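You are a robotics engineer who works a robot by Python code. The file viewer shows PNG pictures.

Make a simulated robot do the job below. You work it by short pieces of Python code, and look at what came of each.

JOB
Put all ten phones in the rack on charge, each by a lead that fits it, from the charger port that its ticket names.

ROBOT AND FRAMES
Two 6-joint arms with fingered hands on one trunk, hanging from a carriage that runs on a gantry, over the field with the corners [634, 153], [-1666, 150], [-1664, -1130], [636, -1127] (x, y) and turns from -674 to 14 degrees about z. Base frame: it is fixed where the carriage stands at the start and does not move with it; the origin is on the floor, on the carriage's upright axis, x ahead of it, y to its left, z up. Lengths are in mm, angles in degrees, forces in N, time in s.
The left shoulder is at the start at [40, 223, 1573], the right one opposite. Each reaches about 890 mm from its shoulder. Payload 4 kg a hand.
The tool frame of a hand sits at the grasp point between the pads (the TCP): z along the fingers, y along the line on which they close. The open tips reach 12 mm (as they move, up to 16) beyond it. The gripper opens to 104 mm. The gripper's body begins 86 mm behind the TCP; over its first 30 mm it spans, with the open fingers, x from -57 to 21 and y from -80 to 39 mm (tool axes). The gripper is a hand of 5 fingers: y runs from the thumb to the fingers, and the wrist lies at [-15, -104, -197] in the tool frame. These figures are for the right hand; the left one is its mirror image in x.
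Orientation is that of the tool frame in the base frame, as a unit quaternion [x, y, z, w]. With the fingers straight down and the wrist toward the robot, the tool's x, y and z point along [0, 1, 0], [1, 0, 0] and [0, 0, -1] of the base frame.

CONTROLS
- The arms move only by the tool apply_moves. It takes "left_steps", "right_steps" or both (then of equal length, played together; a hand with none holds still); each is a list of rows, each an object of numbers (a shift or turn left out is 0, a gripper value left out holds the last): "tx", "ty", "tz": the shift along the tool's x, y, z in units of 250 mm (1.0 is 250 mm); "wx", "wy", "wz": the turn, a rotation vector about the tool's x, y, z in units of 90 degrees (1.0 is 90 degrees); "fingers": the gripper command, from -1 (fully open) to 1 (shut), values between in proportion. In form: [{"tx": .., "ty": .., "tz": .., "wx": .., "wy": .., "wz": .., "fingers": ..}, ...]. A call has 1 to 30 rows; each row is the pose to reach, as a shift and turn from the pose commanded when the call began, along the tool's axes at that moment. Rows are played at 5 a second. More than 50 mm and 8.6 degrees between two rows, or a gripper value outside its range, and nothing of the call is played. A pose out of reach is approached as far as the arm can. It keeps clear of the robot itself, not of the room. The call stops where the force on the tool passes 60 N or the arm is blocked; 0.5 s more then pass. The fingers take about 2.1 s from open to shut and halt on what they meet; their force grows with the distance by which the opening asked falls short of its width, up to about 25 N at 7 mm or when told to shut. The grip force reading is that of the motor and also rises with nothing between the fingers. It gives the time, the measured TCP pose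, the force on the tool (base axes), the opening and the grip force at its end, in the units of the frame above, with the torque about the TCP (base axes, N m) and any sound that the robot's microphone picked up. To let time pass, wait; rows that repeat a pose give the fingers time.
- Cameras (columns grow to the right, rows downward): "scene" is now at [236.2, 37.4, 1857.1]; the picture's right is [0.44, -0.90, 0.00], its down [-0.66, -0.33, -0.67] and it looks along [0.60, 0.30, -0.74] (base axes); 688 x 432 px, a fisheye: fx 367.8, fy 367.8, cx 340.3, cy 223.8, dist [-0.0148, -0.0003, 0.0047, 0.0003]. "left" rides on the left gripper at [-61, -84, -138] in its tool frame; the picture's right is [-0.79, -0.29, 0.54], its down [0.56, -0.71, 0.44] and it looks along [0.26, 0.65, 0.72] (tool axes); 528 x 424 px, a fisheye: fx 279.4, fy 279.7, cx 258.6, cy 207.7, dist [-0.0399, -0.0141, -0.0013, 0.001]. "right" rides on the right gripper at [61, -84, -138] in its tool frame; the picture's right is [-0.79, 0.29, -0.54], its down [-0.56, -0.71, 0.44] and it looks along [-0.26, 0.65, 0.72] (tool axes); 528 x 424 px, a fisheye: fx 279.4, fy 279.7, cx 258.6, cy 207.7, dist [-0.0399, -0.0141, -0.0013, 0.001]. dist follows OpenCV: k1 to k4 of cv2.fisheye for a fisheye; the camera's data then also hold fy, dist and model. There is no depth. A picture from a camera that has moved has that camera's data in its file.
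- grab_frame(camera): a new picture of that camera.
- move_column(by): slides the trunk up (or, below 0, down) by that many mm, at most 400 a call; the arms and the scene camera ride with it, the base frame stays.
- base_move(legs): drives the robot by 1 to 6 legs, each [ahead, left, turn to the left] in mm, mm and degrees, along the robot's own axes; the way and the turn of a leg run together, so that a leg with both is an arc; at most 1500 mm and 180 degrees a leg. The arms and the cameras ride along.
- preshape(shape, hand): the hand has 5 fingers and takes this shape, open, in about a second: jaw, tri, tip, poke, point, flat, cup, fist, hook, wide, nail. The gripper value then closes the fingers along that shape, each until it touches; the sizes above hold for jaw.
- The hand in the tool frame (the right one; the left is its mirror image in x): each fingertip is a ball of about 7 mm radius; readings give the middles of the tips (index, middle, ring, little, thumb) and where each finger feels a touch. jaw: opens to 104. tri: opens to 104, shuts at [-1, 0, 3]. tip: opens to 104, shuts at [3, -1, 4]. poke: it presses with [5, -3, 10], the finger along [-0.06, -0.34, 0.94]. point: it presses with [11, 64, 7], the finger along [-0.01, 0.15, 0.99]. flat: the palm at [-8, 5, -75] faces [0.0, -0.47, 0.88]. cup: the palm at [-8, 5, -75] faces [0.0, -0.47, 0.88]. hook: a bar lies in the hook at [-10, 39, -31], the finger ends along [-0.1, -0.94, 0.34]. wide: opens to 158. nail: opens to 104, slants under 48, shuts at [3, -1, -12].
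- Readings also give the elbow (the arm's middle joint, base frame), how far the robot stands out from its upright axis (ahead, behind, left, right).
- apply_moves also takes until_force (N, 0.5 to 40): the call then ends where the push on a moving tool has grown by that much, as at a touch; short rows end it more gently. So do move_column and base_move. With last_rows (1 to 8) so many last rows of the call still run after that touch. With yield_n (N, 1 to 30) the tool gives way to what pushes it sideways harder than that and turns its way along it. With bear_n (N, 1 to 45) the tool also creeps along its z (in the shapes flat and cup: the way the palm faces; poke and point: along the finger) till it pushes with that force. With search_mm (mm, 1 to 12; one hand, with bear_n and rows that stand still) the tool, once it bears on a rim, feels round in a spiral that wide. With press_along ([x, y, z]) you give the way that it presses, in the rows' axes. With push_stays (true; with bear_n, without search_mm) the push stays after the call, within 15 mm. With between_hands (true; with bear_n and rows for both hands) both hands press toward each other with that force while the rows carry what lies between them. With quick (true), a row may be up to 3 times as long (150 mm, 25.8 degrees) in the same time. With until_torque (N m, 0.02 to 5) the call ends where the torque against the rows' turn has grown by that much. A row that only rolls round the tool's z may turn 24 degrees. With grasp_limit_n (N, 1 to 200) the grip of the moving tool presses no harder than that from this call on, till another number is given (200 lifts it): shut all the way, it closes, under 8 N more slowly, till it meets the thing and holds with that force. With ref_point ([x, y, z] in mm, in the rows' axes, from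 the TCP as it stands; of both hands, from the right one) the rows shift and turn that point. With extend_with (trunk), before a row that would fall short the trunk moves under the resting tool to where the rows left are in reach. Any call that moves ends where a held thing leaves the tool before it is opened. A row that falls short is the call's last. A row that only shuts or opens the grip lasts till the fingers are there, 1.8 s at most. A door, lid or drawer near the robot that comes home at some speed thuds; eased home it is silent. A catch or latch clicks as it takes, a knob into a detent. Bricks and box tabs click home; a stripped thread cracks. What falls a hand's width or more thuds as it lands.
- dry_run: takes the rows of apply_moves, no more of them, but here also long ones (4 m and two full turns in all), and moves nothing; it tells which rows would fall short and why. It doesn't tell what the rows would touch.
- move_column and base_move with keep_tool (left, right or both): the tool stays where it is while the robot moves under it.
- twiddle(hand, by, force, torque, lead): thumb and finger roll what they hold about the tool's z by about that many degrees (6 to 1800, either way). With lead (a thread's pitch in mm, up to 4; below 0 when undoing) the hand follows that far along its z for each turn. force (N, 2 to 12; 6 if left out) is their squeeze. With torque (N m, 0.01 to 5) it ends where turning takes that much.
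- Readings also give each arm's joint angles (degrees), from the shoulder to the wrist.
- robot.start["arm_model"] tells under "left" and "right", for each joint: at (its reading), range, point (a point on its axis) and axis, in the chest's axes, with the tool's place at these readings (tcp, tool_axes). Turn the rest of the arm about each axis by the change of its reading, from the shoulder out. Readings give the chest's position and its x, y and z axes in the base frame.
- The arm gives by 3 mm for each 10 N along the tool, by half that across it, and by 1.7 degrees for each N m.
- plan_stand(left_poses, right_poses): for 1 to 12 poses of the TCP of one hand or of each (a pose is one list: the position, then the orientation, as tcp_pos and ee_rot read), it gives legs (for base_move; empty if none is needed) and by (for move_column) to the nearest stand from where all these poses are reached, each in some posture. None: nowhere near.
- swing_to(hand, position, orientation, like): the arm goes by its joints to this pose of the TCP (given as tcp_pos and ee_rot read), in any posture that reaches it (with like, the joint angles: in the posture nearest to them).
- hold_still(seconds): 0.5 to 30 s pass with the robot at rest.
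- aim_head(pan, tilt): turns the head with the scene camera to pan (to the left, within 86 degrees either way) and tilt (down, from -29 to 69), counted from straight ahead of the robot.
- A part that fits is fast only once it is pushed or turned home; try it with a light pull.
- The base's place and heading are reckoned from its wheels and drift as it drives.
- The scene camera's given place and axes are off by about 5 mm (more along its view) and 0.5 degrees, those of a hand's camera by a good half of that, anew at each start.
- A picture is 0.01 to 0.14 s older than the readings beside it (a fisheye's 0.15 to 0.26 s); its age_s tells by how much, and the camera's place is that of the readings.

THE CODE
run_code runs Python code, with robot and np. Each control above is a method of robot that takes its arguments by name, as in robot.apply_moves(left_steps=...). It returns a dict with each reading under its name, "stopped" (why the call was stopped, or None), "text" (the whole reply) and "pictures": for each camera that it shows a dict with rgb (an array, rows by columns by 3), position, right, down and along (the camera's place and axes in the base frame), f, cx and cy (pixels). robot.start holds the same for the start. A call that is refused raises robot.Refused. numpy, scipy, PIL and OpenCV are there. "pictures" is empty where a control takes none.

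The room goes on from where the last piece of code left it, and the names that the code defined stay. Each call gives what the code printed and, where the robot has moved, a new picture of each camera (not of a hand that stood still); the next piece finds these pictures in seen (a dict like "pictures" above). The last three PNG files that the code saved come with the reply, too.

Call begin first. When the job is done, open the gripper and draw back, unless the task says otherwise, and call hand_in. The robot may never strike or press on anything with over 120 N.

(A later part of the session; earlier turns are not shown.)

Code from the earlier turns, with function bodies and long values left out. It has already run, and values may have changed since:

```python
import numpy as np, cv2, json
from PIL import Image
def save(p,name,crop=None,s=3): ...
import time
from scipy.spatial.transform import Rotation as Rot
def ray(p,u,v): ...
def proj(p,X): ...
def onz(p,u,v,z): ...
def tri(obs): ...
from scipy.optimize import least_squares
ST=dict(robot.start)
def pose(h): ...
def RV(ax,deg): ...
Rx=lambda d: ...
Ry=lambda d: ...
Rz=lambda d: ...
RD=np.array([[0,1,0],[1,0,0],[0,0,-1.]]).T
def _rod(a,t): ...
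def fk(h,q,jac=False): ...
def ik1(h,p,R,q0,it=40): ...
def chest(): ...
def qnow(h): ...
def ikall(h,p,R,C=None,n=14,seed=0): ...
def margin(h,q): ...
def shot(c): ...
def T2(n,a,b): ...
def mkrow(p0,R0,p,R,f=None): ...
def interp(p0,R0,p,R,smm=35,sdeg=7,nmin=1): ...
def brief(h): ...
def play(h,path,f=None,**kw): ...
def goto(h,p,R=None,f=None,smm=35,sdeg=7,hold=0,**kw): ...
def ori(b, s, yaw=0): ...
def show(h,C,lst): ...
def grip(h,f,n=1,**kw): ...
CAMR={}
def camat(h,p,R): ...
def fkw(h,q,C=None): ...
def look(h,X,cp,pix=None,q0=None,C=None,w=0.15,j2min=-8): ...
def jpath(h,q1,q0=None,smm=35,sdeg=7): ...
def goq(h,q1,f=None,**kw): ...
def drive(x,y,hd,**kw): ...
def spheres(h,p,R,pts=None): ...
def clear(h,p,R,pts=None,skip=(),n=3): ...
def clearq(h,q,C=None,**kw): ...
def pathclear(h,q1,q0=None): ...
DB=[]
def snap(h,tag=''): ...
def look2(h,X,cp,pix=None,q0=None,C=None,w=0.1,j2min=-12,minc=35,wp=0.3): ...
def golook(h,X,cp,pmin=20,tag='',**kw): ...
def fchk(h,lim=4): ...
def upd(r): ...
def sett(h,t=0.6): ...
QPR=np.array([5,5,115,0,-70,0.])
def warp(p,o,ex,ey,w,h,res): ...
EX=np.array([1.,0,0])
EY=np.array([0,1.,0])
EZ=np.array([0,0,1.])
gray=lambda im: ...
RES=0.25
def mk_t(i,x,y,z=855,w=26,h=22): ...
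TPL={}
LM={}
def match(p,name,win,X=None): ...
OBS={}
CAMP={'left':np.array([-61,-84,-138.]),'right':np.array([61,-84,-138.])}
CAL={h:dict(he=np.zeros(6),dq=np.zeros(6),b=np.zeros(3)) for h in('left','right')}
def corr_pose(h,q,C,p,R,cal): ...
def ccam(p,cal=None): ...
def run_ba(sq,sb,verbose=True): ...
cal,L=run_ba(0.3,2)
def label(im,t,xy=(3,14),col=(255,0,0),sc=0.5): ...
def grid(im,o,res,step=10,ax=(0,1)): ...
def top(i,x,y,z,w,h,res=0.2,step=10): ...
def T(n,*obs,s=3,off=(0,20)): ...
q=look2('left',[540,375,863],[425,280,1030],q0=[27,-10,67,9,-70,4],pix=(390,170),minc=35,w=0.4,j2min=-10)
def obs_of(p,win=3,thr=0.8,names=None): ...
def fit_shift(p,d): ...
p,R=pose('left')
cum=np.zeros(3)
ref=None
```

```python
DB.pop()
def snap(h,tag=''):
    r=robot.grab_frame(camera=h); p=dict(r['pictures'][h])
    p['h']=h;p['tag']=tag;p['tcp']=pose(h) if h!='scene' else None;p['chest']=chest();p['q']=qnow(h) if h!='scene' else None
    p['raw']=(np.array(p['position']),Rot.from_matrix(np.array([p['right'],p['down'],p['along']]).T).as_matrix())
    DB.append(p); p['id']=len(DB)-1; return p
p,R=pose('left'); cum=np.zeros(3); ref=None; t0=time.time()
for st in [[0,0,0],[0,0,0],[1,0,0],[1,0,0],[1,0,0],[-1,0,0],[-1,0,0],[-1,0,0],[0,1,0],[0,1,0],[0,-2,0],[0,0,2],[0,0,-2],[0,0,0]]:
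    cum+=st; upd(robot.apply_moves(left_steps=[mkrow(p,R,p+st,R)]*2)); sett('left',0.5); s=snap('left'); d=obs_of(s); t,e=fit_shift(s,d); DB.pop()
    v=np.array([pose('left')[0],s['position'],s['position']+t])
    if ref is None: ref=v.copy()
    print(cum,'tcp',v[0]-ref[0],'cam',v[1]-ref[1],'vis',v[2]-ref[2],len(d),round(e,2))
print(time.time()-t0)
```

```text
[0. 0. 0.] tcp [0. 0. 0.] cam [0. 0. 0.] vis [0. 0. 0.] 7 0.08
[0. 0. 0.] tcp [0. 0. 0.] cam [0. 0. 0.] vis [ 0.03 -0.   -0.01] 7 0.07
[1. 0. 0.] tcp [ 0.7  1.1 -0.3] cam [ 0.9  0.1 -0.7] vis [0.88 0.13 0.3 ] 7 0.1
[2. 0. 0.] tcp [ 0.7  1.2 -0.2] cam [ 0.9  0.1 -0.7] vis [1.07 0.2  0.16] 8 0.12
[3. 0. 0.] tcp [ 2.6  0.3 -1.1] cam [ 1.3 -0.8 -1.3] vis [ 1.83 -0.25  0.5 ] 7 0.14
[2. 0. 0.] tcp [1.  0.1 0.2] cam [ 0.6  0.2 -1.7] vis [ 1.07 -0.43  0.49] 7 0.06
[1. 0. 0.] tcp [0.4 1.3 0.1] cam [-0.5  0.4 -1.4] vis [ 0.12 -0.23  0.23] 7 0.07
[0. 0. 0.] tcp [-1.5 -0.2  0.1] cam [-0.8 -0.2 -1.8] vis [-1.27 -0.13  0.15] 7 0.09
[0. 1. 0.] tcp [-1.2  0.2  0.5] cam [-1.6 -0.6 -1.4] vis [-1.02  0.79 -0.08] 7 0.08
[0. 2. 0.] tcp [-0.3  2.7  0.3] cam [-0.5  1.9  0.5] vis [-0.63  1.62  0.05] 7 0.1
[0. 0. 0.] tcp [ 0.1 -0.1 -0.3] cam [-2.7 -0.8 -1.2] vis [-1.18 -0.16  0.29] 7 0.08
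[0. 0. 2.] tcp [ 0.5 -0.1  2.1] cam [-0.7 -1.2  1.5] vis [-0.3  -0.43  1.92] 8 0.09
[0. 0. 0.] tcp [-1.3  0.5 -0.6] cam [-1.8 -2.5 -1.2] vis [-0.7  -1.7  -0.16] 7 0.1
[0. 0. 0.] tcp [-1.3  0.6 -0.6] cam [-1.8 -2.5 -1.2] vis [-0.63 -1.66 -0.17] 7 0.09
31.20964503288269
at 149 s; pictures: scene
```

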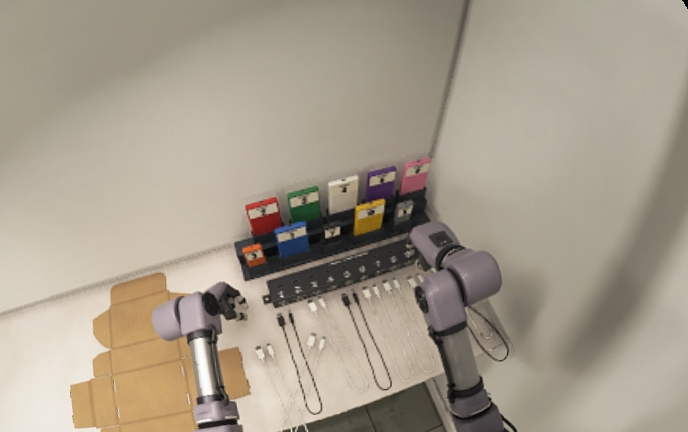

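```python
RN=Rz(90)@RD
goto('left',[385,345,850],RN); grip('left',0.55)
p,R=pose('left'); print(brief('left'))
r=play('left',interp(p,R,p+[0,0,-35],R,smm=1.5),until_force=2.0); print(r['text'])
sett('left'); print(brief('left'),ST['left_touch']); s=snap('left','touch'); d=obs_of(s,5); OBS[s['id']]=d; print(fit_shift(s,d),len(d))
p,R=pose('left'); goto('left',p+[0,0,30],R)
```

```text
short left 26.4 18.6
left: p=[407.4 340.4 863. ] F=[-0.6, -1.0, 0.1] w=22.3 gf=0.0 q=[ 23.2 -13.2  69.1   2.4 -62.    4.8] stop=None
STOPPED stopped in row 22 (left hand): the force on the tool changed by as much as was asked; the commanded pose now lies on the row's line, as far along as the tool got
time_s: 155.9
left_tcp_pos: [407.1, 340.3, 833.7]
left_ee_rot: [0.018, 0.987, -0.064, 0.147]
left_contact_force: [0.7, 0.1, 1.3]
left_moment: [0.01, 0.01, 0.02]
left_grip_width: 25.0
left_grip_force: 0.0
left_shape: tip
left_fingertips: [[-6.9, 17.4, 3.1], [10.8, -3.6, -46.7], [26.3, -6.6, -55.7], [42.1, -10.5, -62.8], [0.4, -20.1, 2.8]]
left_touch: [[-3.0, 18.7, 11.9], -, -, -, -]
left_joint angles: [24.1, -12.4, 0.0, 62.6, 3.5, -56.2, 4.3]
left_elbow: [353.4, -47.6, 1087.4]
right_tcp_pos: [810.5, 274.8, 1010.5]
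right_ee_rot: [0.0, 0.993, 0.112, 0.044]
right_contact_force: [-0.4, 0.5, 0.4]
right_moment: [0.0, -0.03, -0.01]
right_grip_width: 12.0
right_grip_force: 0.1
right_shape: tip
right_fingertips: [[6.4, 12.9, 4.6], [-10.3, -4.2, -46.8], [-25.8, -6.8, -55.0], [-42.6, -10.2, -61.9], [-0.3, -15.5, 2.5]]
right_joint angles: [4.9, 4.8, 0.0, 115.4, -0.3, -70.4, 0.1]
right_elbow: [753.8, -153.6, 1045.0]
left joints allow a turn about the tool's z of: [60.0, 0.0]
trunk travel left (down, up): [-556.0, 244.0]
robot x, y, heading: [509.4, -252.6, 90.2]
stands out: [646.0, 94.0, 289.0, 361.0]
chest position: [504.3, -252.5, 1383.9]
chest axes: [[-0.0014, 1.0, 0.0], [-1.0, -0.0014, 0.0], [0.0, 0.0, 1.0]]
head pan, tilt: [-19.9, 54.9]
stopped in row 22 (left hand): the force on the tool changed by as much as was asked; the commanded pose now lies on the row's line, as far along as the tool got
left: p=[407.  340.5 834.2] F=[-0.1, -1.5, 2.1] w=22.5 gf=0.0 q=[ 24.1 -12.4  62.6   3.5 -56.3   4.3] stop=None [[-2.9, 18.9, 11.6], None, None, None, None]
(array([-0.06, -0.16,  0.44]), np.float64(0.04066523108528909)) 6
at 157 s; pictures: scene, left
```

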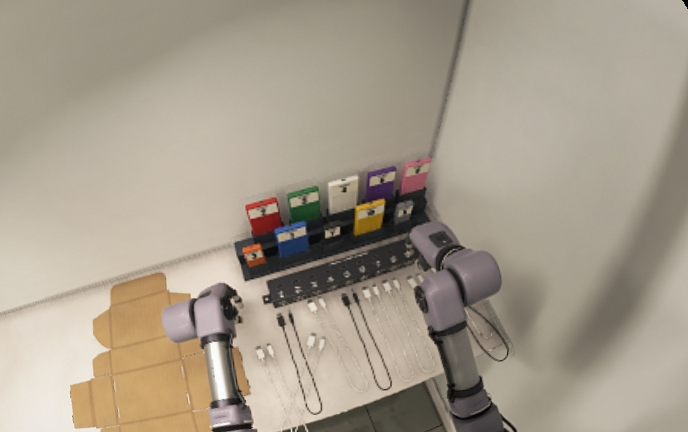

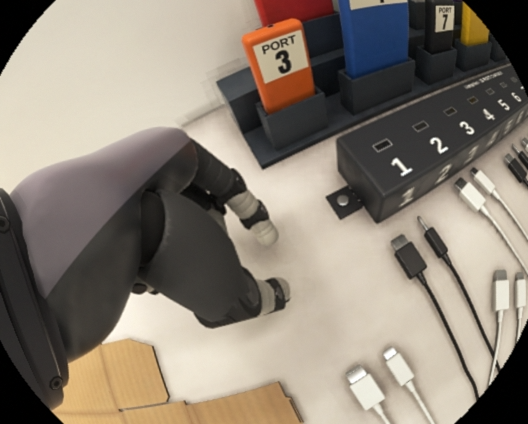

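```python
def front(i,x,y,z,w,h,res=0.4,step=10):
    p=DB[i] if isinstance(i,int) else i
    return grid(warp(ccam(p),[x,y,z],EX,EZ,w,h,res),[x,y,z],res,step,(0,2))
sR=snap('right')
Image.fromarray(np.vstack([front(i,700,449,935,560,100) for i in(7,9,sR['id'],12,13,15)])).save('a.png')
Image.fromarray(np.vstack([front(i,700,501,990,560,100) for i in(7,8,sR['id'],1,13,15)])).save('b.png')
print(sR['id'])
```

```text
17
at 157 s; pictures: a.png, b.png
```

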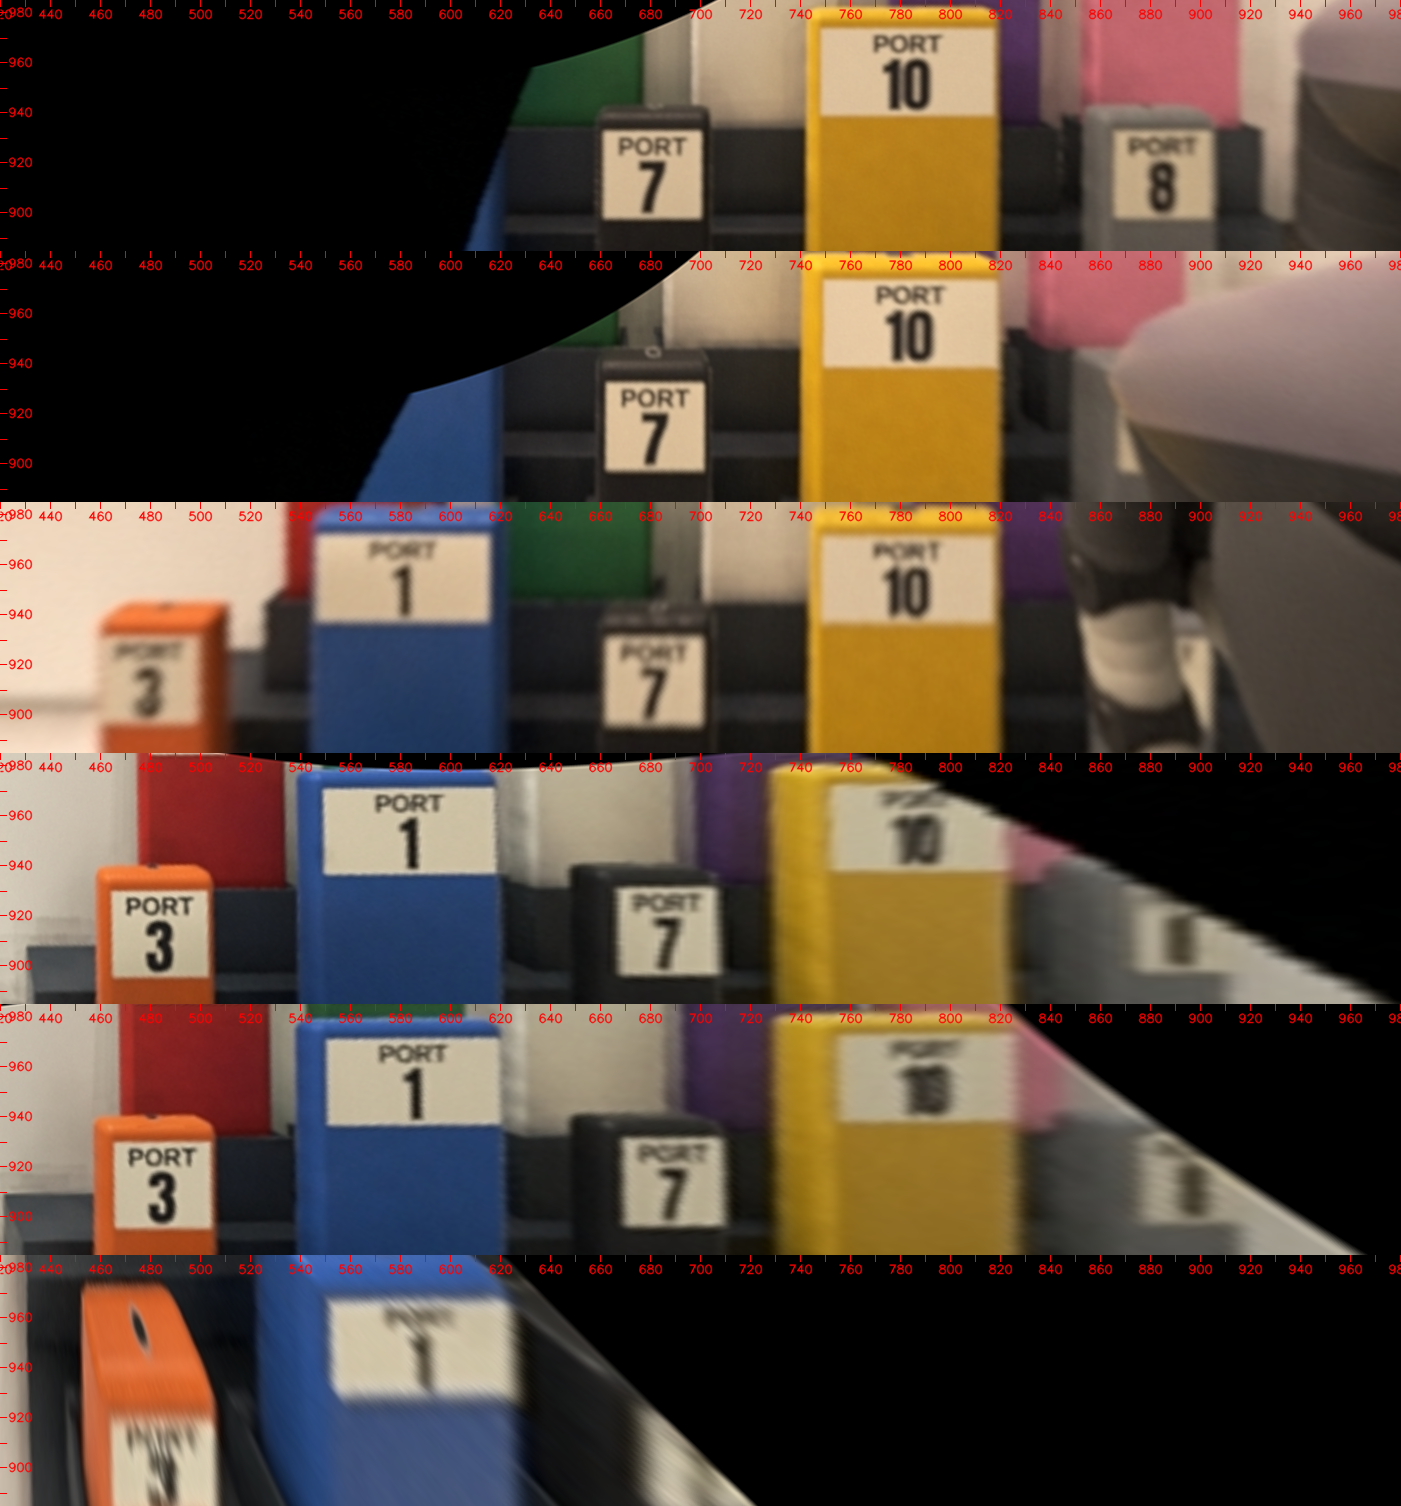

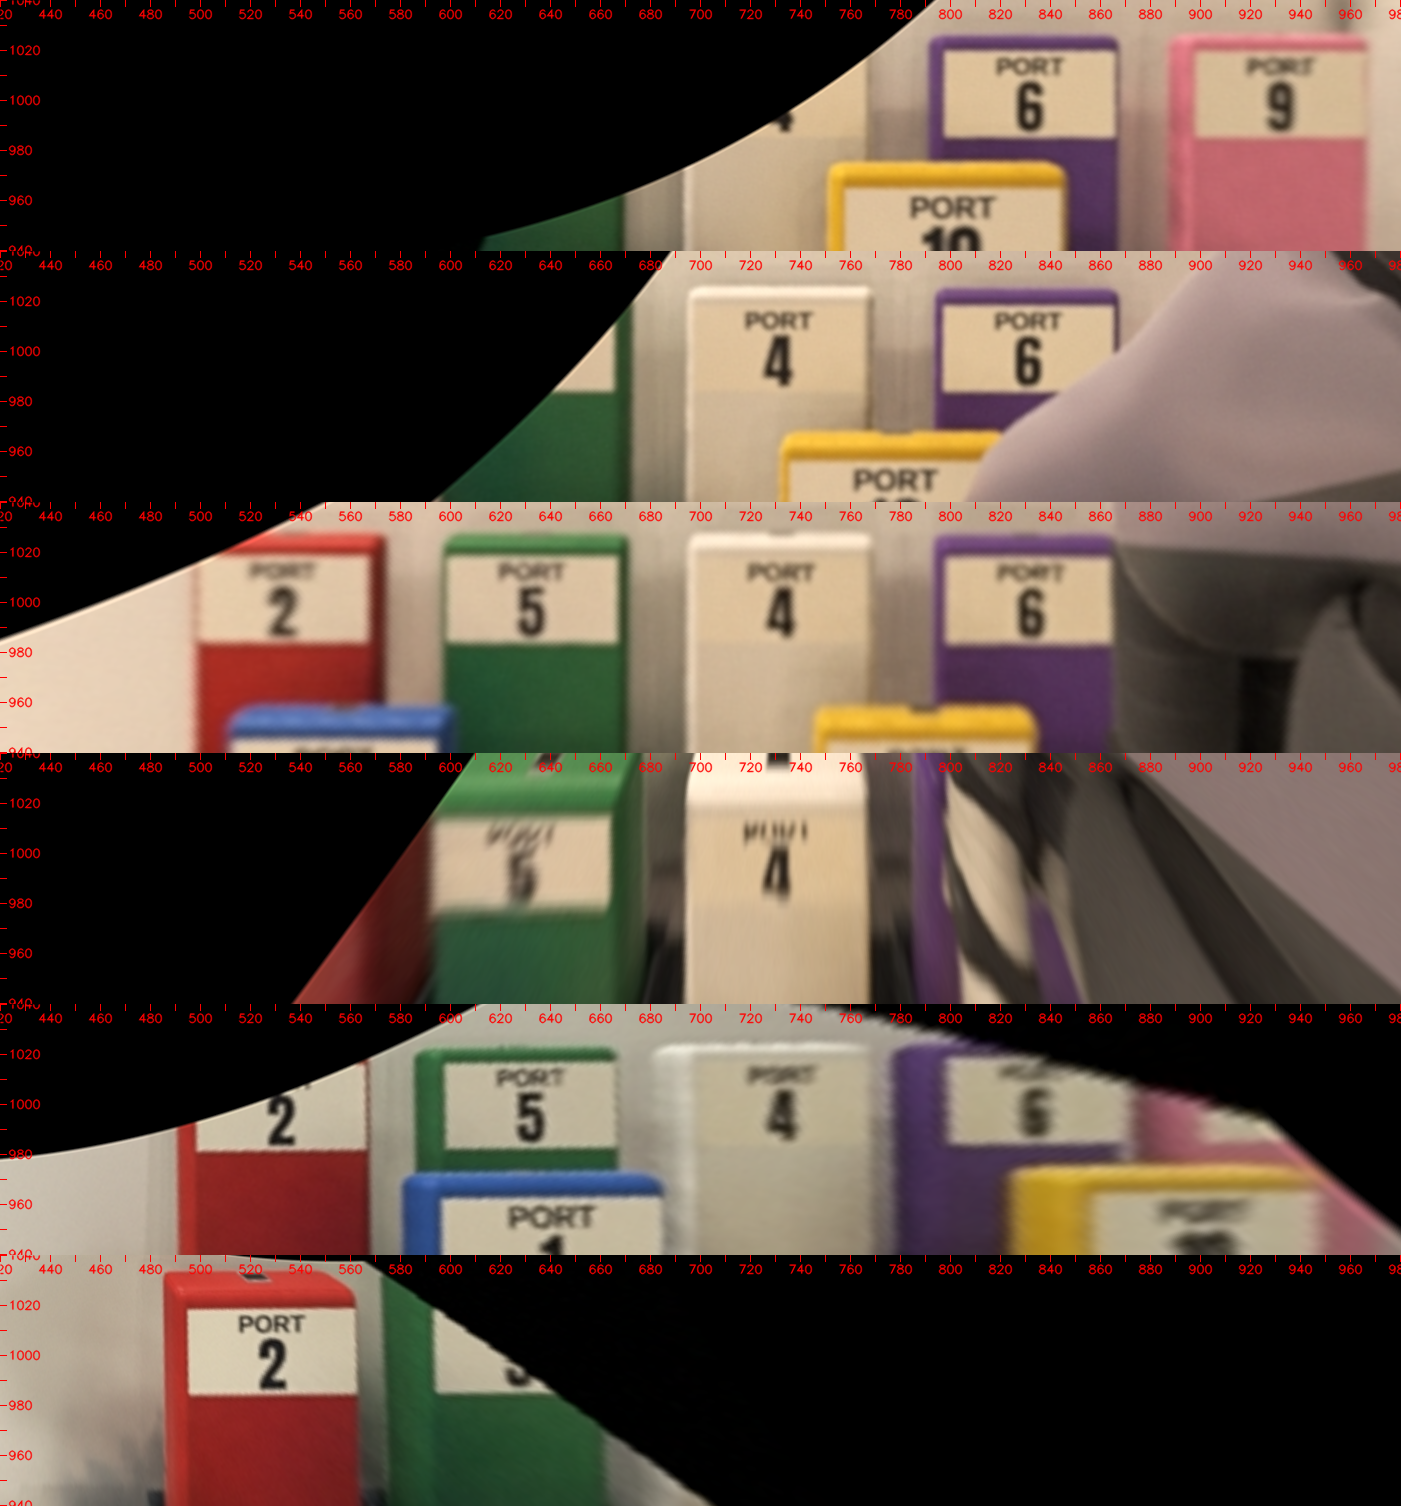

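```python
PH={3:(481.5,445,910,13),1:(581.5,446,951,12),7:(681.5,446,910,7),10:(781.5,446,951,7),8:(881.5,446,910,7),2:(531.5,501,997,15),5:(631.5,501,997,17),4:(731.5,501,997,8),6:(831.5,501,997,8),9:(931.5,501,997,7)}
def mk_ticket(k):
    x,y,z,i=PH[k]; o=np.array([x,y,z],float); c=ccam(DB[i])
    for it in range(3):
        g=gray(warp(c,o,EX,EZ,26,22,RES)); m=g<(g.min()+np.percentile(g,80))/2
        n,lab,st,_=cv2.connectedComponentsWithStats(m.astype(np.uint8)); keep=[j for j in range(1,n) if st[j,3]>40]
        ys,xs=np.nonzero(np.isin(lab,keep)); o=o+[((xs.min()+xs.max())/2-g.shape[1]//2)*RES,0,-((ys.min()+ys.max())/2-g.shape[0]//2)*RES]
    o=o+[0,0,5]
    TPL['t%d'%k]=gray(warp(c,o,EX,EZ,34,33,RES)); LM['t%d'%k]=[o,EX,EZ]
for k in PH: mk_ticket(k)
Image.fromarray(np.hstack([TPL['t%d'%k] for k in PH]).clip(0,255).astype(np.uint8)).save('b.png')
for p in DB:
    if p['id']==4: continue
    d=obs_of(p,4,0.82,[n for n in LM if n[0] in'dp']); d.update(obs_of(p,9,0.82,[n for n in LM if n[0]=='t'])); OBS[p['id']]=d
    print(p['id'],[n for n in d if n[0]=='t'],end=';')
# room-fixed frame: STAND[i]=(dx,dy,yaw) takes reported to room coordinates
STAND=[np.zeros(3)]
for p in DB: p['st']=0
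def W(s,p,R):
    Q=Rz(s[2]); c=np.array([700,375,0.]); return c+Q@(p-c)+[s[0],s[1],0],Q@R
def chest_raw(): return np.array(ST['chest position'],float),Rot.from_matrix(np.array(ST['chest axes'],float).T).as_matrix()
def chest(): return W(STAND[-1],*chest_raw())
def pose_raw(h): return np.array(ST[h+'_tcp_pos'],float),Rot.from_quat(ST[h+'_ee_rot']).as_matrix()
def pose(h): return W(STAND[-1],*corr_pose(h,qnow(h),chest_raw(),*pose_raw(h),CAL[h]))
def snap(h,tag=''):
    r=robot.grab_frame(camera=h); p=dict(r['pictures'][h])
    p.update(h=h,tag=tag,chest=chest_raw(),st=len(STAND)-1)
    if h!='scene': p.update(tcp=pose_raw(h),q=qnow(h),tips=np.array(ST[h+'_fingertips']))
    p['raw']=(np.array(p['position']),Rot.from_matrix(np.array([p['right'],p['down'],p['along']]).T).as_matrix())
    DB.append(p); p['id']=len(DB)-1; return p
def tool_of(p,cal=None,stand=None,fix=None):
    "room pose of the tool when picture p was taken"
    h=p['h']; cal=CAL[h] if cal is None else cal
    R=p['raw'][1]@CAMR[h].T; t=(p['raw'][0]-R@CAMP[h]+p['tcp'][0])/2
    t,R=W(STAND[p['st']] if stand is None else stand,*corr_pose(h,p['q'],p['chest'],t,R,cal))
    fix=p.get('fix') if fix is None else fix
    if fix is not None: t=t+fix[:3]; R=Rot.from_rotvec(np.radians(fix[3:])).as_matrix()@R
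    return t,R
def ccam(p,cal=None,stand=None,fix=None):
    h=p['h']; d=dict(p)
    if h=='scene': c,M=W(STAND[p['st']],*p['raw'])
    else:
        cal=CAL[h] if cal is None else cal; t,R=tool_of(p,cal,stand,fix)
        c=t+R@(CAMP[h]+cal['he'][:3]); M=R@CAMR[h]@Rot.from_rotvec(np.radians(cal['he'][3:])).as_matrix()
        d['f']=p['f']*cal.get('k',1); d['fy']=p['fy']*cal.get('k',1)
    d.update(position=c,right=M[:,0],down=M[:,1],along=M[:,2]); return d
from scipy.sparse import lil_matrix
def run_ba(ids=None,apply=False,sq=0.25,nf=25):
    ids=[i for i in (ids or OBS) if len(OBS[i])>=3]; free=[n for n in LM if n[0] not in 'dp' and sum(n in OBS[i] for i in ids)>=2]
    sts=sorted({DB[i]['st'] for i in ids}-{0}); n0=58; n1=n0+3*len(free); n2=n1+3*len(sts); N=n2+6*len(ids)
    L0_={n:LM[n][0].copy() for n in LM}
    def unpack(x):
        cal={h:dict(he=x[15*i:15*i+6],dq=x[15*i+6:15*i+12],b=x[15*i+12:15*i+15],k=1+x[56+i]/100) for i,h in enumerate(('left','right'))}
        o=x[30:33]; R=Rz(x[34]); L=dict(L0_)
        for k in range(1,11):
            L['p%d'%k]=o+R@[42*(k-1),0,0]; L['d%d'%k]=o+R@[42*(k-1)+x[36+2*(k-1)],-22+x[37+2*(k-1)],0]
        for j,n in enumerate(free): L[n]=L0_[n]+x[n0+3*j:n0+3*j+3]
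        S={0:np.zeros(3)}; S.update({s:x[n1+3*j:n1+3*j+3] for j,s in enumerate(sts)})
        return cal,L,S
    sf=np.array([.5,.5,.5,.1,.1,.1])
    def res(x,det=False):
        cal,L,S=unpack(x); r=[];D={}
        for j,i in enumerate(ids):
            d=OBS[i]; p=DB[i]; f=x[n2+6*j:n2+6*j+6]
            c=ccam(p,cal[p['h']],S[p['st']],f); e=proj(c,np.array([L[n] for n in d]))-np.array(list(d.values())); r+=[e.ravel()/0.25,f/sf]; D[i]=e
        if det: return D
        return np.r_[np.concatenate(r),x[0:3]/3,x[3:6]/.3,x[15:18]/3,x[18:21]/.3,x[6:12]/sq,x[21:27]/sq,x[12:15]/1,x[27:30]/1,x[33],x[35],x[36:56]/3,x[56:58]/.3,x[n0:n1]/20]
    x0=np.zeros(N); x0[30:33]=LM['p1'][0]
    for i,h in enumerate(('left','right')): x0[15*i:15*i+15]=np.r_[CAL[h]['he'],CAL[h]['dq'],CAL[h]['b']]
    for j,s in enumerate(sts): x0[n1+3*j:n1+3*j+3]=STAND[s]
    M=len(res(x0)); sp=lil_matrix((M,N),dtype=int); r0=0
    for j,i in enumerate(ids):
        m=2*len(OBS[i])+6; p=DB[i]; a=15*(p['h']=='right'); cols=list(range(a,a+15))+list(range(30,35))+[56+(p['h']=='right')]+list(range(n2+6*j,n2+6*j+6))
        for n in OBS[i]:
            if n[0]=='d': cols+=[34+2*int(n[1:]),35+2*int(n[1:])]
            if n in free: cols+=list(range(n0+3*free.index(n),n0+3*free.index(n)+3))
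        if p['st']: cols+=list(range(n1+3*sts.index(p['st']),n1+3*sts.index(p['st'])+3))
        for c_ in set(cols): sp[r0:r0+m,c_]=1
        r0+=m
    pc=list(range(0,6))+list(range(15,21))+list(range(6,12))+list(range(21,27))+[12,13,14,27,28,29,33,35]+list(range(36,58))+list(range(n0,n1))
    for k,c_ in enumerate(pc): sp[r0+k,c_]=1
    from scipy.optimize._numdiff import approx_derivative,group_columns
    sp=sp.tocsc(); g=group_columns(sp); x=x0
    for it in range(6):
        r=res(x); J=approx_derivative(res,x,method='2-point',abs_step=1e-4,sparsity=(sp,g),f0=r).toarray(); w=1/np.sqrt(1+(r/2.5)**2)
        H=(J*w[:,None]).T@(J*w[:,None]); dx=np.linalg.solve(H+1e-6*np.eye(N),-(J*w[:,None]).T@(r*w)); x=x+dx
    sd=np.sqrt(np.diag(np.linalg.inv(H+1e-6*np.eye(N))))
    cal,L,S=unpack(x); D=res(x,True); F=x[n2:].reshape(-1,6)
    print('rms',np.sqrt(np.mean(np.concatenate([e.ravel() for e in D.values()])**2)).round(3),'p1',x[30:33],x[34].round(2),'fix rms',np.sqrt((F**2).mean(0)))
    for i,h in enumerate(('left','right')): print(h,cal[h],'sd',sd[15*i:15*i+6])
    if apply:
        CAL.update(cal)
        for n in L: LM[n][0]=L[n]
        for s in sts: STAND[s]=S[s]
        for j,i in enumerate(ids): DB[i]['fix']=F[j]
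    return D
D=run_ba(apply=True)
for n in LM:
    if n[0]=='t': print(n,LM[n][0])
```

```text
0 ['t6'];1 [];2 ['t8', 't9'];3 ['t8'];5 ['t8'];6 ['t8', 't9'];7 ['t7', 't10', 't8', 't6', 't9'];8 ['t7', 't10', 't4', 't6'];9 ['t7', 't10', 't6', 't9'];10 [];11 ['t3', 't7'];12 ['t3', 't1', 't7'];13 ['t3', 't1', 't5'];14 ['t3'];15 ['t2'];16 ['t3'];17 ['t1', 't7', 't10', 't2', 't5', 't4', 't6'];rms 0.068 p1 [518.36 371.88 858.74] 0.11 fix rms [0.19 0.34 0.36 0.03 0.03 0.03]
left {'he': array([ 3.02,  0.35,  4.67, -0.06, -0.1 , -0.07]), 'dq': array([-0.35,  0.05, -0.05, -0.09, -0.06,  0.03]), 'b': array([ 0.12, -0.26, -0.45]), 'k': np.float64(0.9999418355546352)} sd [1.01 1.1  0.99 0.18 0.19 0.21]
right {'he': array([ 0.36, -2.25, -5.07,  0.04,  0.02,  0.06]), 'dq': array([-0.34, -0.03,  0.03, -0.02, -0.16,  0.03]), 'b': array([-0.13,  0.28,  0.58]), 'k': np.float64(0.9990742332433884)} sd [0.6  0.57 0.59 0.11 0.1  0.19]
t3 [482.14 444.45 911.88]
t1 [582.05 445.69 951.99]
t7 [682.3  444.86 912.06]
t10 [781.93 446.07 952.16]
t8 [881.71 445.11 912.25]
t2 [532.09 501.11 996.39]
t5 [632.07 500.91 996.59]
t4 [731.74 501.5  996.73]
t6 [832.07 501.61 996.78]
t9 [931.77 501.36 997.06]
at 157 s; pictures: b.png
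```

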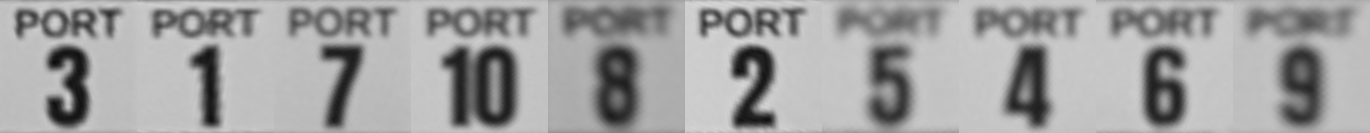

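```python
t,R=tool_of(DB[16]); print('table',(t+R@[-2.9,18.9,11.6])[2])
ims=[]
for k,i,y,z in[(3,15,451,935),(7,1,451,935),(8,0,451,935),(1,15,451,975),(1,1,451,975),(10,0,451,975),(10,1,451,975),(2,15,506,1020),(5,1,506,1020),(4,1,506,1020),(6,0,506,1020),(9,0,506,1020)]:
    ims.append(label(top(i,LM['t%d'%k][0][0],y,z,44,30,0.125,5),str(k),(300,220),sc=.8))
Image.fromarray(np.vstack([np.hstack(ims[j:j+4]) for j in(0,4,8)])).save('a.png')
Image.fromarray(np.vstack([front(i,700,y,z,560,70) for i,y,z in((13,445,945),(7,445.5,950),(17,501,1005),(7,501,1005))])).save('b.png')
```

```text
table 816.6512922431599
at 157 s; pictures: a.png, b.png
```

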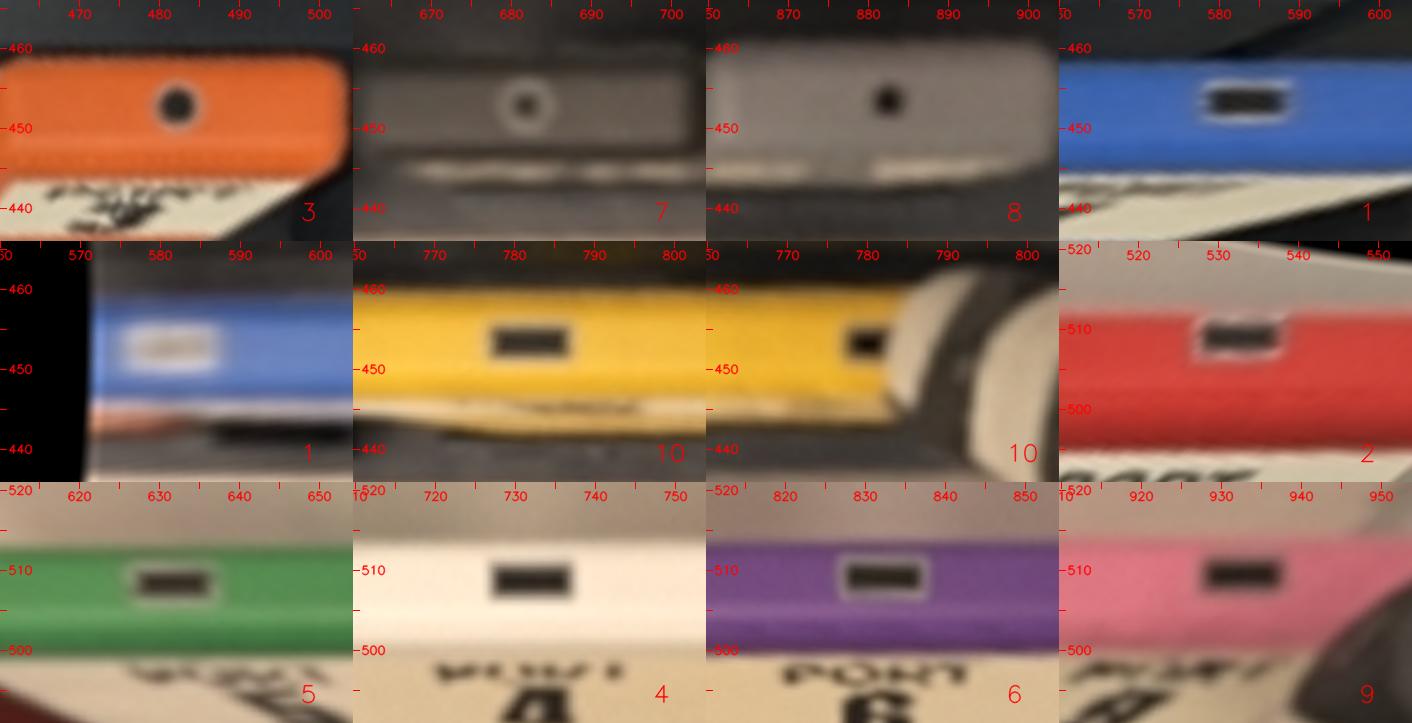

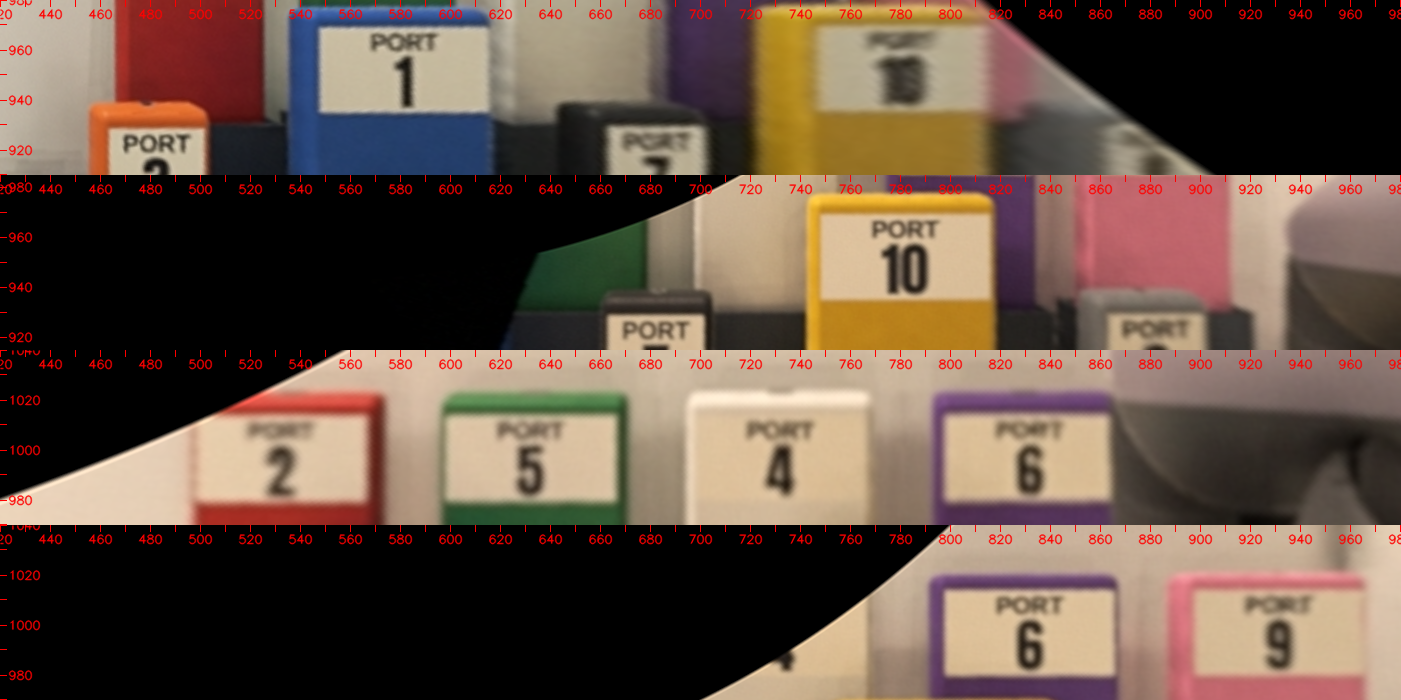

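```python
ZT=816.7
SOCK0={3:(482.2,452.7,935,15),7:(682.0,452.8,935,1),8:(882.3,453.3,935,0),1:(583.2,453.2,975,15),10:(782.1,453.3,975,0),2:(532.6,508.9,1020,15),5:(631.9,508.3,1020,1),4:(732.2,508.7,1020,1),6:(832.1,509.2,1020,0),9:(932.5,509.3,1020,0)}
for k,(x,y,z,i) in SOCK0.items():
    o=np.array([x,y,z],float); t=gray(warp(ccam(DB[i]),o,EX,EY,9 if k in(3,7,8) else 15,7.5,RES)); t=(t+t[::-1]+t[:,::-1]+t[::-1,::-1])/4
    TPL['s%d'%k]=t; LM['s%d'%k]=[o,EX,EY]
c=ccam(DB[15]); print('wall',onz(c,250,176,ZT),onz(c,295,156,ZT)); c=ccam(DB[5]); print('side',onz(c,281,170,ZT),onz(c,250,400,ZT))
c=ccam(DB[10]); print('edge',onz(c,255,395,ZT),onz(c,340,352,ZT))
BOX={'table':[[-800,20,700],[1100,620,ZT]],'back':[[-2000,548,0],[2000,900,3000]],'side':[[1000,-2000,0],[1500,900,3000]],
 'chg':[[488,336,800],[926,400,859]],'rack':[[430,432,800],[985,525,872]],'backrow':[[495,500,800],[969,516,1021]],'step':[[488,490,800],[975,525,915]],'lamp':[[-800,80,1760],[850,200,1820]]}
for k in(3,7,8): BOX['ph%d'%k]=[[SOCK0[k][0]-22,444,800],[SOCK0[k][0]+22,461,936]]
for k in(1,10): BOX['ph%d'%k]=[[SOCK0[k][0]-37,445,800],[SOCK0[k][0]+37,461,976]]
SF=np.array([.5,.5,.5,.1,.1,.1])
def localize(p,win=3,thr=0.82,verbose=False):
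    p['fix']=None; d=obs_of(p,win,thr)
    for it in range(2):
        if len(d)<2: OBS.pop(p['id'],None); p['fix']=None; return None
        X=np.array([LM[n][0] for n in d]); U=np.array(list(d.values())); sg=np.array([0.5 if n[0]=='s' else 0.2 for n in d])[:,None]
        s=least_squares(lambda f:np.r_[((proj(ccam(p,fix=f),X)-U)/sg).ravel(),f/(SF*2)],np.zeros(6),loss='soft_l1',f_scale=2,diff_step=None)
        e=np.linalg.norm(proj(ccam(p,fix=s.x),X)-U,axis=1); p['fix']=s.x
        if e.max()<1: break
        d={n:u for (n,u),ee in zip(d.items(),e) if ee<1}
    OBS[p['id']]=d
    if verbose: print('loc',p['id'],p['h'],len(d),s.x,e.max().round(2))
    return s.x
def reloc(pics,win=14):
    for w in(win,2.5):
        ob=[]
        for p in pics:
            p['fix']=None; d=obs_of(p,w,0.85,[n for n in LM if n[0] in('dt' if w>5 else 'dtp')])
            if d: ob.append((p,np.array([LM[n][0] for n in d]),np.array(list(d.values()))))
        if sum(len(o[1]) for o in ob)<3: print('RELOC FAILED'); return False
        s0=STAND[-1].copy()
        def res(x): return np.concatenate([np.r_[((proj(ccam(p,stand=x[:3],fix=x[3+6*j:9+6*j]),X)-U)/.25).ravel(),x[3+6*j:9+6*j]/SF] for j,(p,X,U) in enumerate(ob)]+[(x[:3]-s0)/[30,30,1]])
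        s=least_squares(res,np.r_[s0,np.zeros(6*len(ob))],loss='soft_l1',f_scale=2); STAND[-1]=s.x[:3]
    print('stand',STAND[-1],'n',[len(o[1]) for o in ob],'rms',np.sqrt(np.mean(s.fun**2)).round(2))
    for p in pics: localize(p)
    return True
def drive(x,y,hd=90,**kw):
    c,Rc=chest(); d=Rc.T@(np.array([x,y,c[2]])-c); h0=np.degrees(np.arctan2(Rc[1,0],Rc[0,0])); dh=(hd-h0+180)%360-180; legs=[]
    if np.hypot(d[0],d[1])>4: legs.append([float(d[0]),float(d[1]),0.])
    if abs(dh)>2: legs.append([0.,0.,float(dh)])
    if not legs: return
    r=upd(robot.base_move(legs=legs,**kw)); STAND.append(STAND[-1].copy()); sett('left',0.8); c,Rc=chest()
    print('drive',r['stopped'],c,round(np.degrees(np.arctan2(Rc[1,0],Rc[0,0])),1)); return r
p,R=pose('left'); goto('left',p+[-60,-60,100],R); print(pathclear('left',QPR)); goq('left',QPR)
drive(130,-220)
s=snap('right'); reloc([s]); print(brief('right'))
```

```text
wall [375.62 552.11 816.7 ] [434.48 552.32 816.7 ]
side [1006.32  393.71  816.7 ] [1024.81  104.23  816.7 ]
edge [582.8   42.62 816.7 ] [700.47  41.98 816.7 ]
short left 126.0 0.0
(40, 'table', 'i0')
drive None [ 127.6 -219.1 1382.2] 89.8
stand [0.23 1.2  0.15] n [4] rms 0.19
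right: p=[ 434.77  304.78 1006.53] F=[-0.1, 0.1, -0.7] w=12.0 gf=0.0 q=[  4.9   4.8 115.4  -0.3 -70.4   0.1] stop=None
at 164 s; pictures: scene, right, left
```

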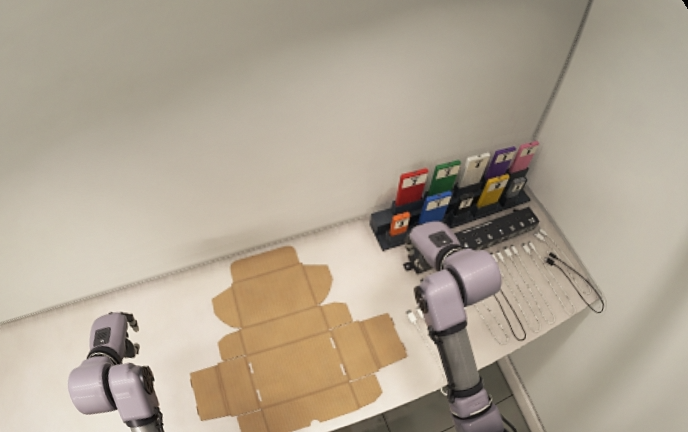

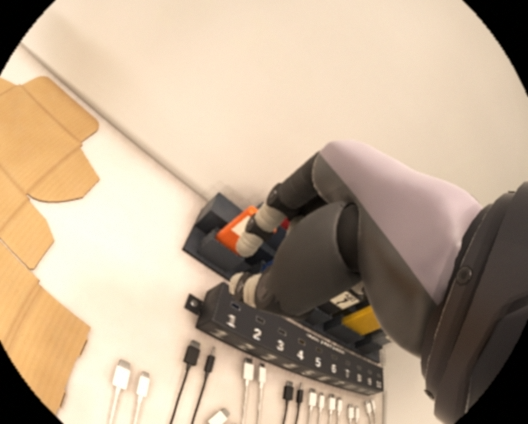

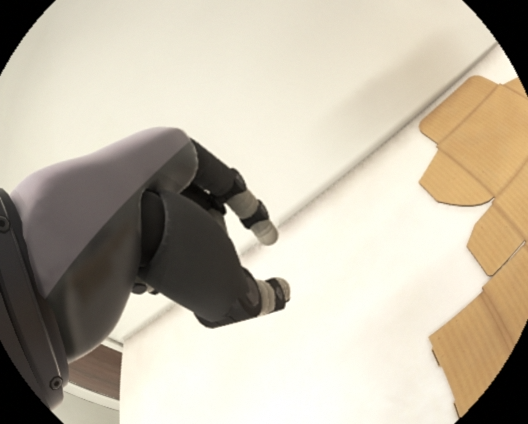

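```python
s=golook('right',[450,260,820],[450,240,1010],q0=[15,0,80,0,-70,0],pix=(150,200),minc=35,j2min=-8); localize(s,verbose=True)
Image.fromarray(top(s,470,200,ZT+8,260,300,0.25)).save('a.png')
```

```text
look right q [ 19.   8.  81.  11. -82. -47.] tcp [472. 303. 866.] cam [ 427.  222. 1011.] pix [163. 241.] [(31, 'chg', 'i0')]
  id 19 (31, 'chg', 'i0')
loc 19 right 6 [-0.79 -0.6  -1.    0.01  0.04 -0.08] 0.1
at 166 s; pictures: scene, right, a.png
```

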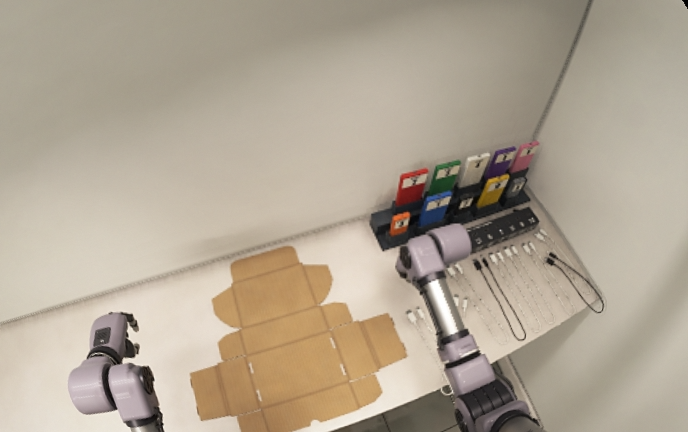

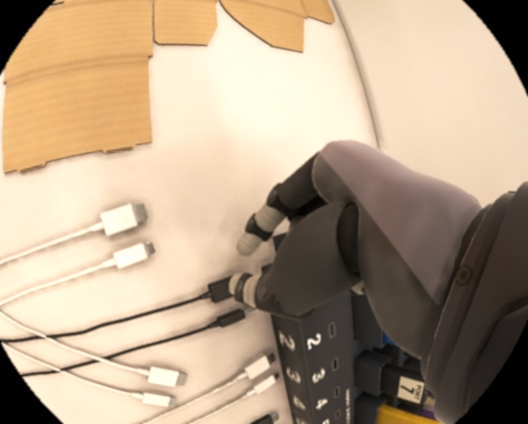

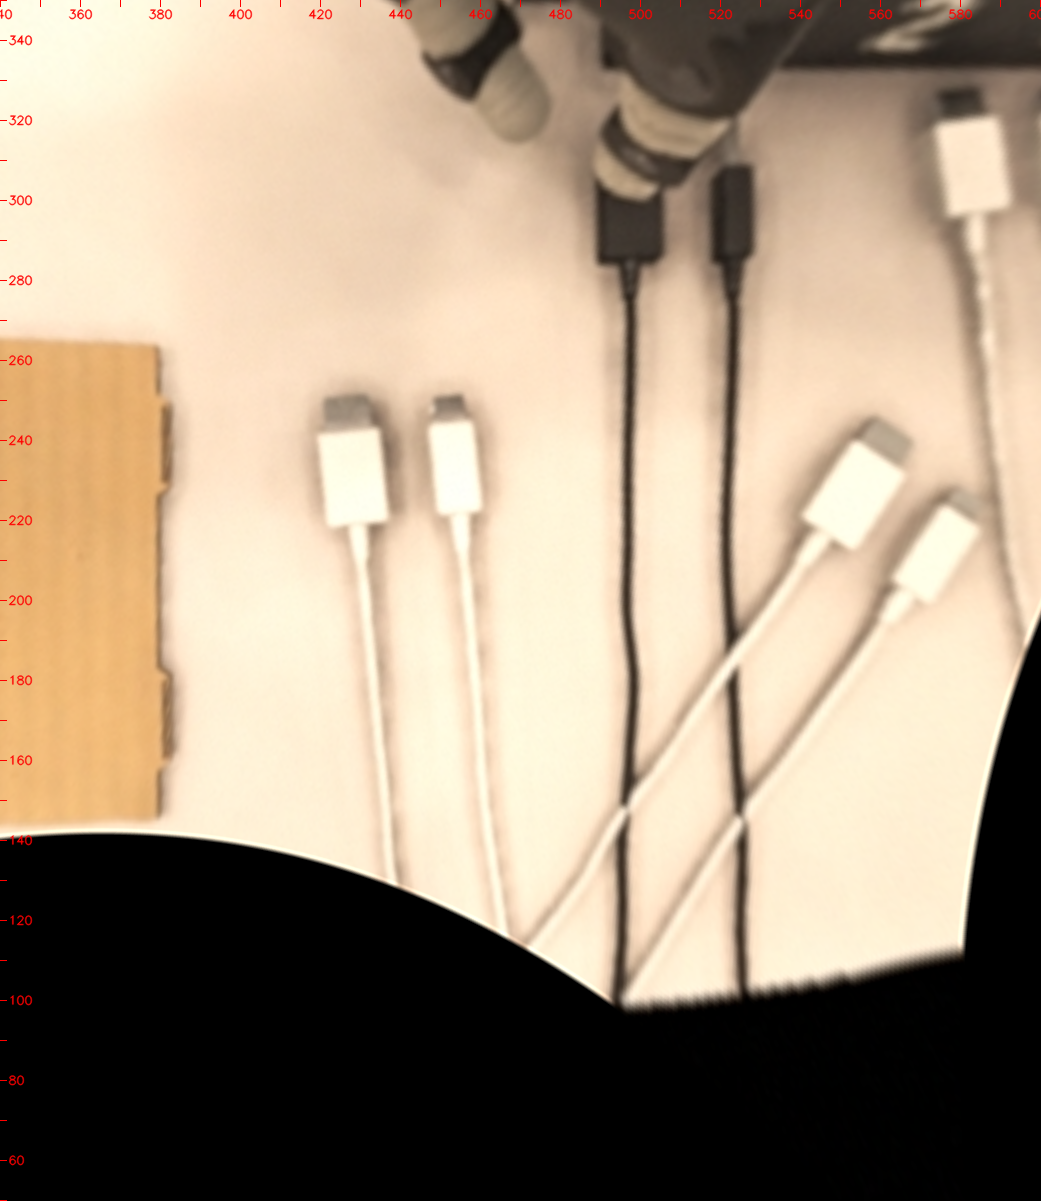

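```python
def az(d): return np.array([np.cos(np.radians(d)),np.sin(np.radians(d)),0.])
MID={'tip':np.array([3.4,-1.2,3.6]),'nail':np.array([4.4,-1.1,-12.4])}
def mir(h,v): v=np.array(v,float); return v*[-1,1,1] if h=='left' else v
def gframe(h,a,gam):
    "pinch axis u and plug direction pt in the tool frame"
    g=np.radians(gam); u=np.array([np.sin(g),np.cos(g),0]); e=np.array([np.cos(g),-np.sin(g),0]); a=np.radians(a)
    return mir(h,u),mir(h,np.sin(a)*e+np.cos(a)*EZ)
def toolR(h,pw,ww,a,gam):
    u,pt=gframe(h,a,gam); return np.array([ww,pw,np.cross(ww,pw)]).T@np.array([u,pt,np.cross(u,pt)])
def pickR(h,phi,a,gam):
    s=(1 if h=='right' else -1)*(1 if a>0 else -1); return toolR(h,az(phi),az(phi-90*s),a,gam)
def wid(w): return 1-w/52.
def ikw(h,p,R,q0=None,C=None):
    c,Rc=C if C is not None else chest(); q,e=ik1(h,Rc.T@(np.array(p,float)-c),Rc.T@R,qnow(h) if q0 is None else q0,80); return q,e
def cpath(h,path,q0=None,C=None,skip=()):
    "checks a list of poses: worst IK error, least J2, joint margin, clearance"
    q=qnow(h) if q0 is None else q0; E=0;j2=99;mg=999;cl=(999,)
    for p,R in path:
        q,e=ikw(h,p,R,q,C); E=max(E,e); j2=min(j2,q[1]); mg=min(mg,margin(h,q)); cl=min(cl,clear(h,p,R,fkw(h,q,C)[2],skip)[0])
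    return dict(E=round(E,1),j2=round(j2),mg=round(mg),cl=cl,q=np.round(q))
def go(h,p,R=None,minc=8,skip=(),force=False,**kw):
    p0,R0=pose(h); R=R0 if R is None else R; ck=cpath(h,interp(p0,R0,p,R,20,6),skip=skip)
    if not force and (ck['E']>2 or ck['j2']<-12.5 or ck['cl'][0]<minc): raise Exception(f'go refused {ck}')
    return goto(h,p,R,**kw)
FT=('i0','t0','i1','t1')
def fine(h,p,R,tol=0.9,n=2):
    for _ in range(n):
        pp,RR=pose(h)
        if np.linalg.norm(pp-p)<tol and np.degrees(Rot.from_matrix(RR.T@R).magnitude())<0.5: break
        play(h,[(p,R)]*2)
def sweep(h,xy,psi,dxy,hz=10.3):
    R=toolR(h,az(psi+(90 if h=='right' else -90)),az(psi),90,21); m=R@mir(h,MID['tip'])
    a=np.r_[xy,ZT+hz]-m; go(h,a+[0,0,25],R); fine(h,a+[0,0,25],R)
    r=play(h,interp(*pose(h),a,R,smm=4),until_force=5); print(brief(h),ST[h+'_touch'])
    p,_=pose(h); r=play(h,interp(p,R,p+np.r_[dxy,0],R,smm=4),until_force=6); print(brief(h),ST[h+'_touch'])
    p,_=pose(h); d=np.r_[dxy,0]/np.linalg.norm(dxy); play(h,[(p-d*2,R),(p-d*2+[0,0,10],R),(p-d*2+[0,0,35],R)])
grip('right',wid(3),2)
sweep('right',[442,232],96,[20,2])
s=snap('right'); localize(s,verbose=True); Image.fromarray(top(s,450,230,ZT+8,140,100,0.2)).save('a.png')
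```

```text
right: p=[446.53 233.26 829.87] F=[0.1, -0.2, 1.3] w=4.4 gf=0.0 q=[ -4.8   3.3  96.3  -8.  -55.8  18.5] stop=None [None, None, None, None, [3.4, -13.0, 11.1]]
right: p=[463.61 235.31 829.95] F=[-0.6, 0.9, 0.4] w=4.4 gf=0.1 q=[ -4.6   6.8  95.9  -4.3 -55.4  19. ] stop=None [None, None, None, None, [3.3, -13.0, 12.2]]
loc 20 right 5 [-0.6  -1.7  -1.97 -0.05 -0.06 -0.13] 0.22
at 175 s; pictures: scene, right, a.png
```

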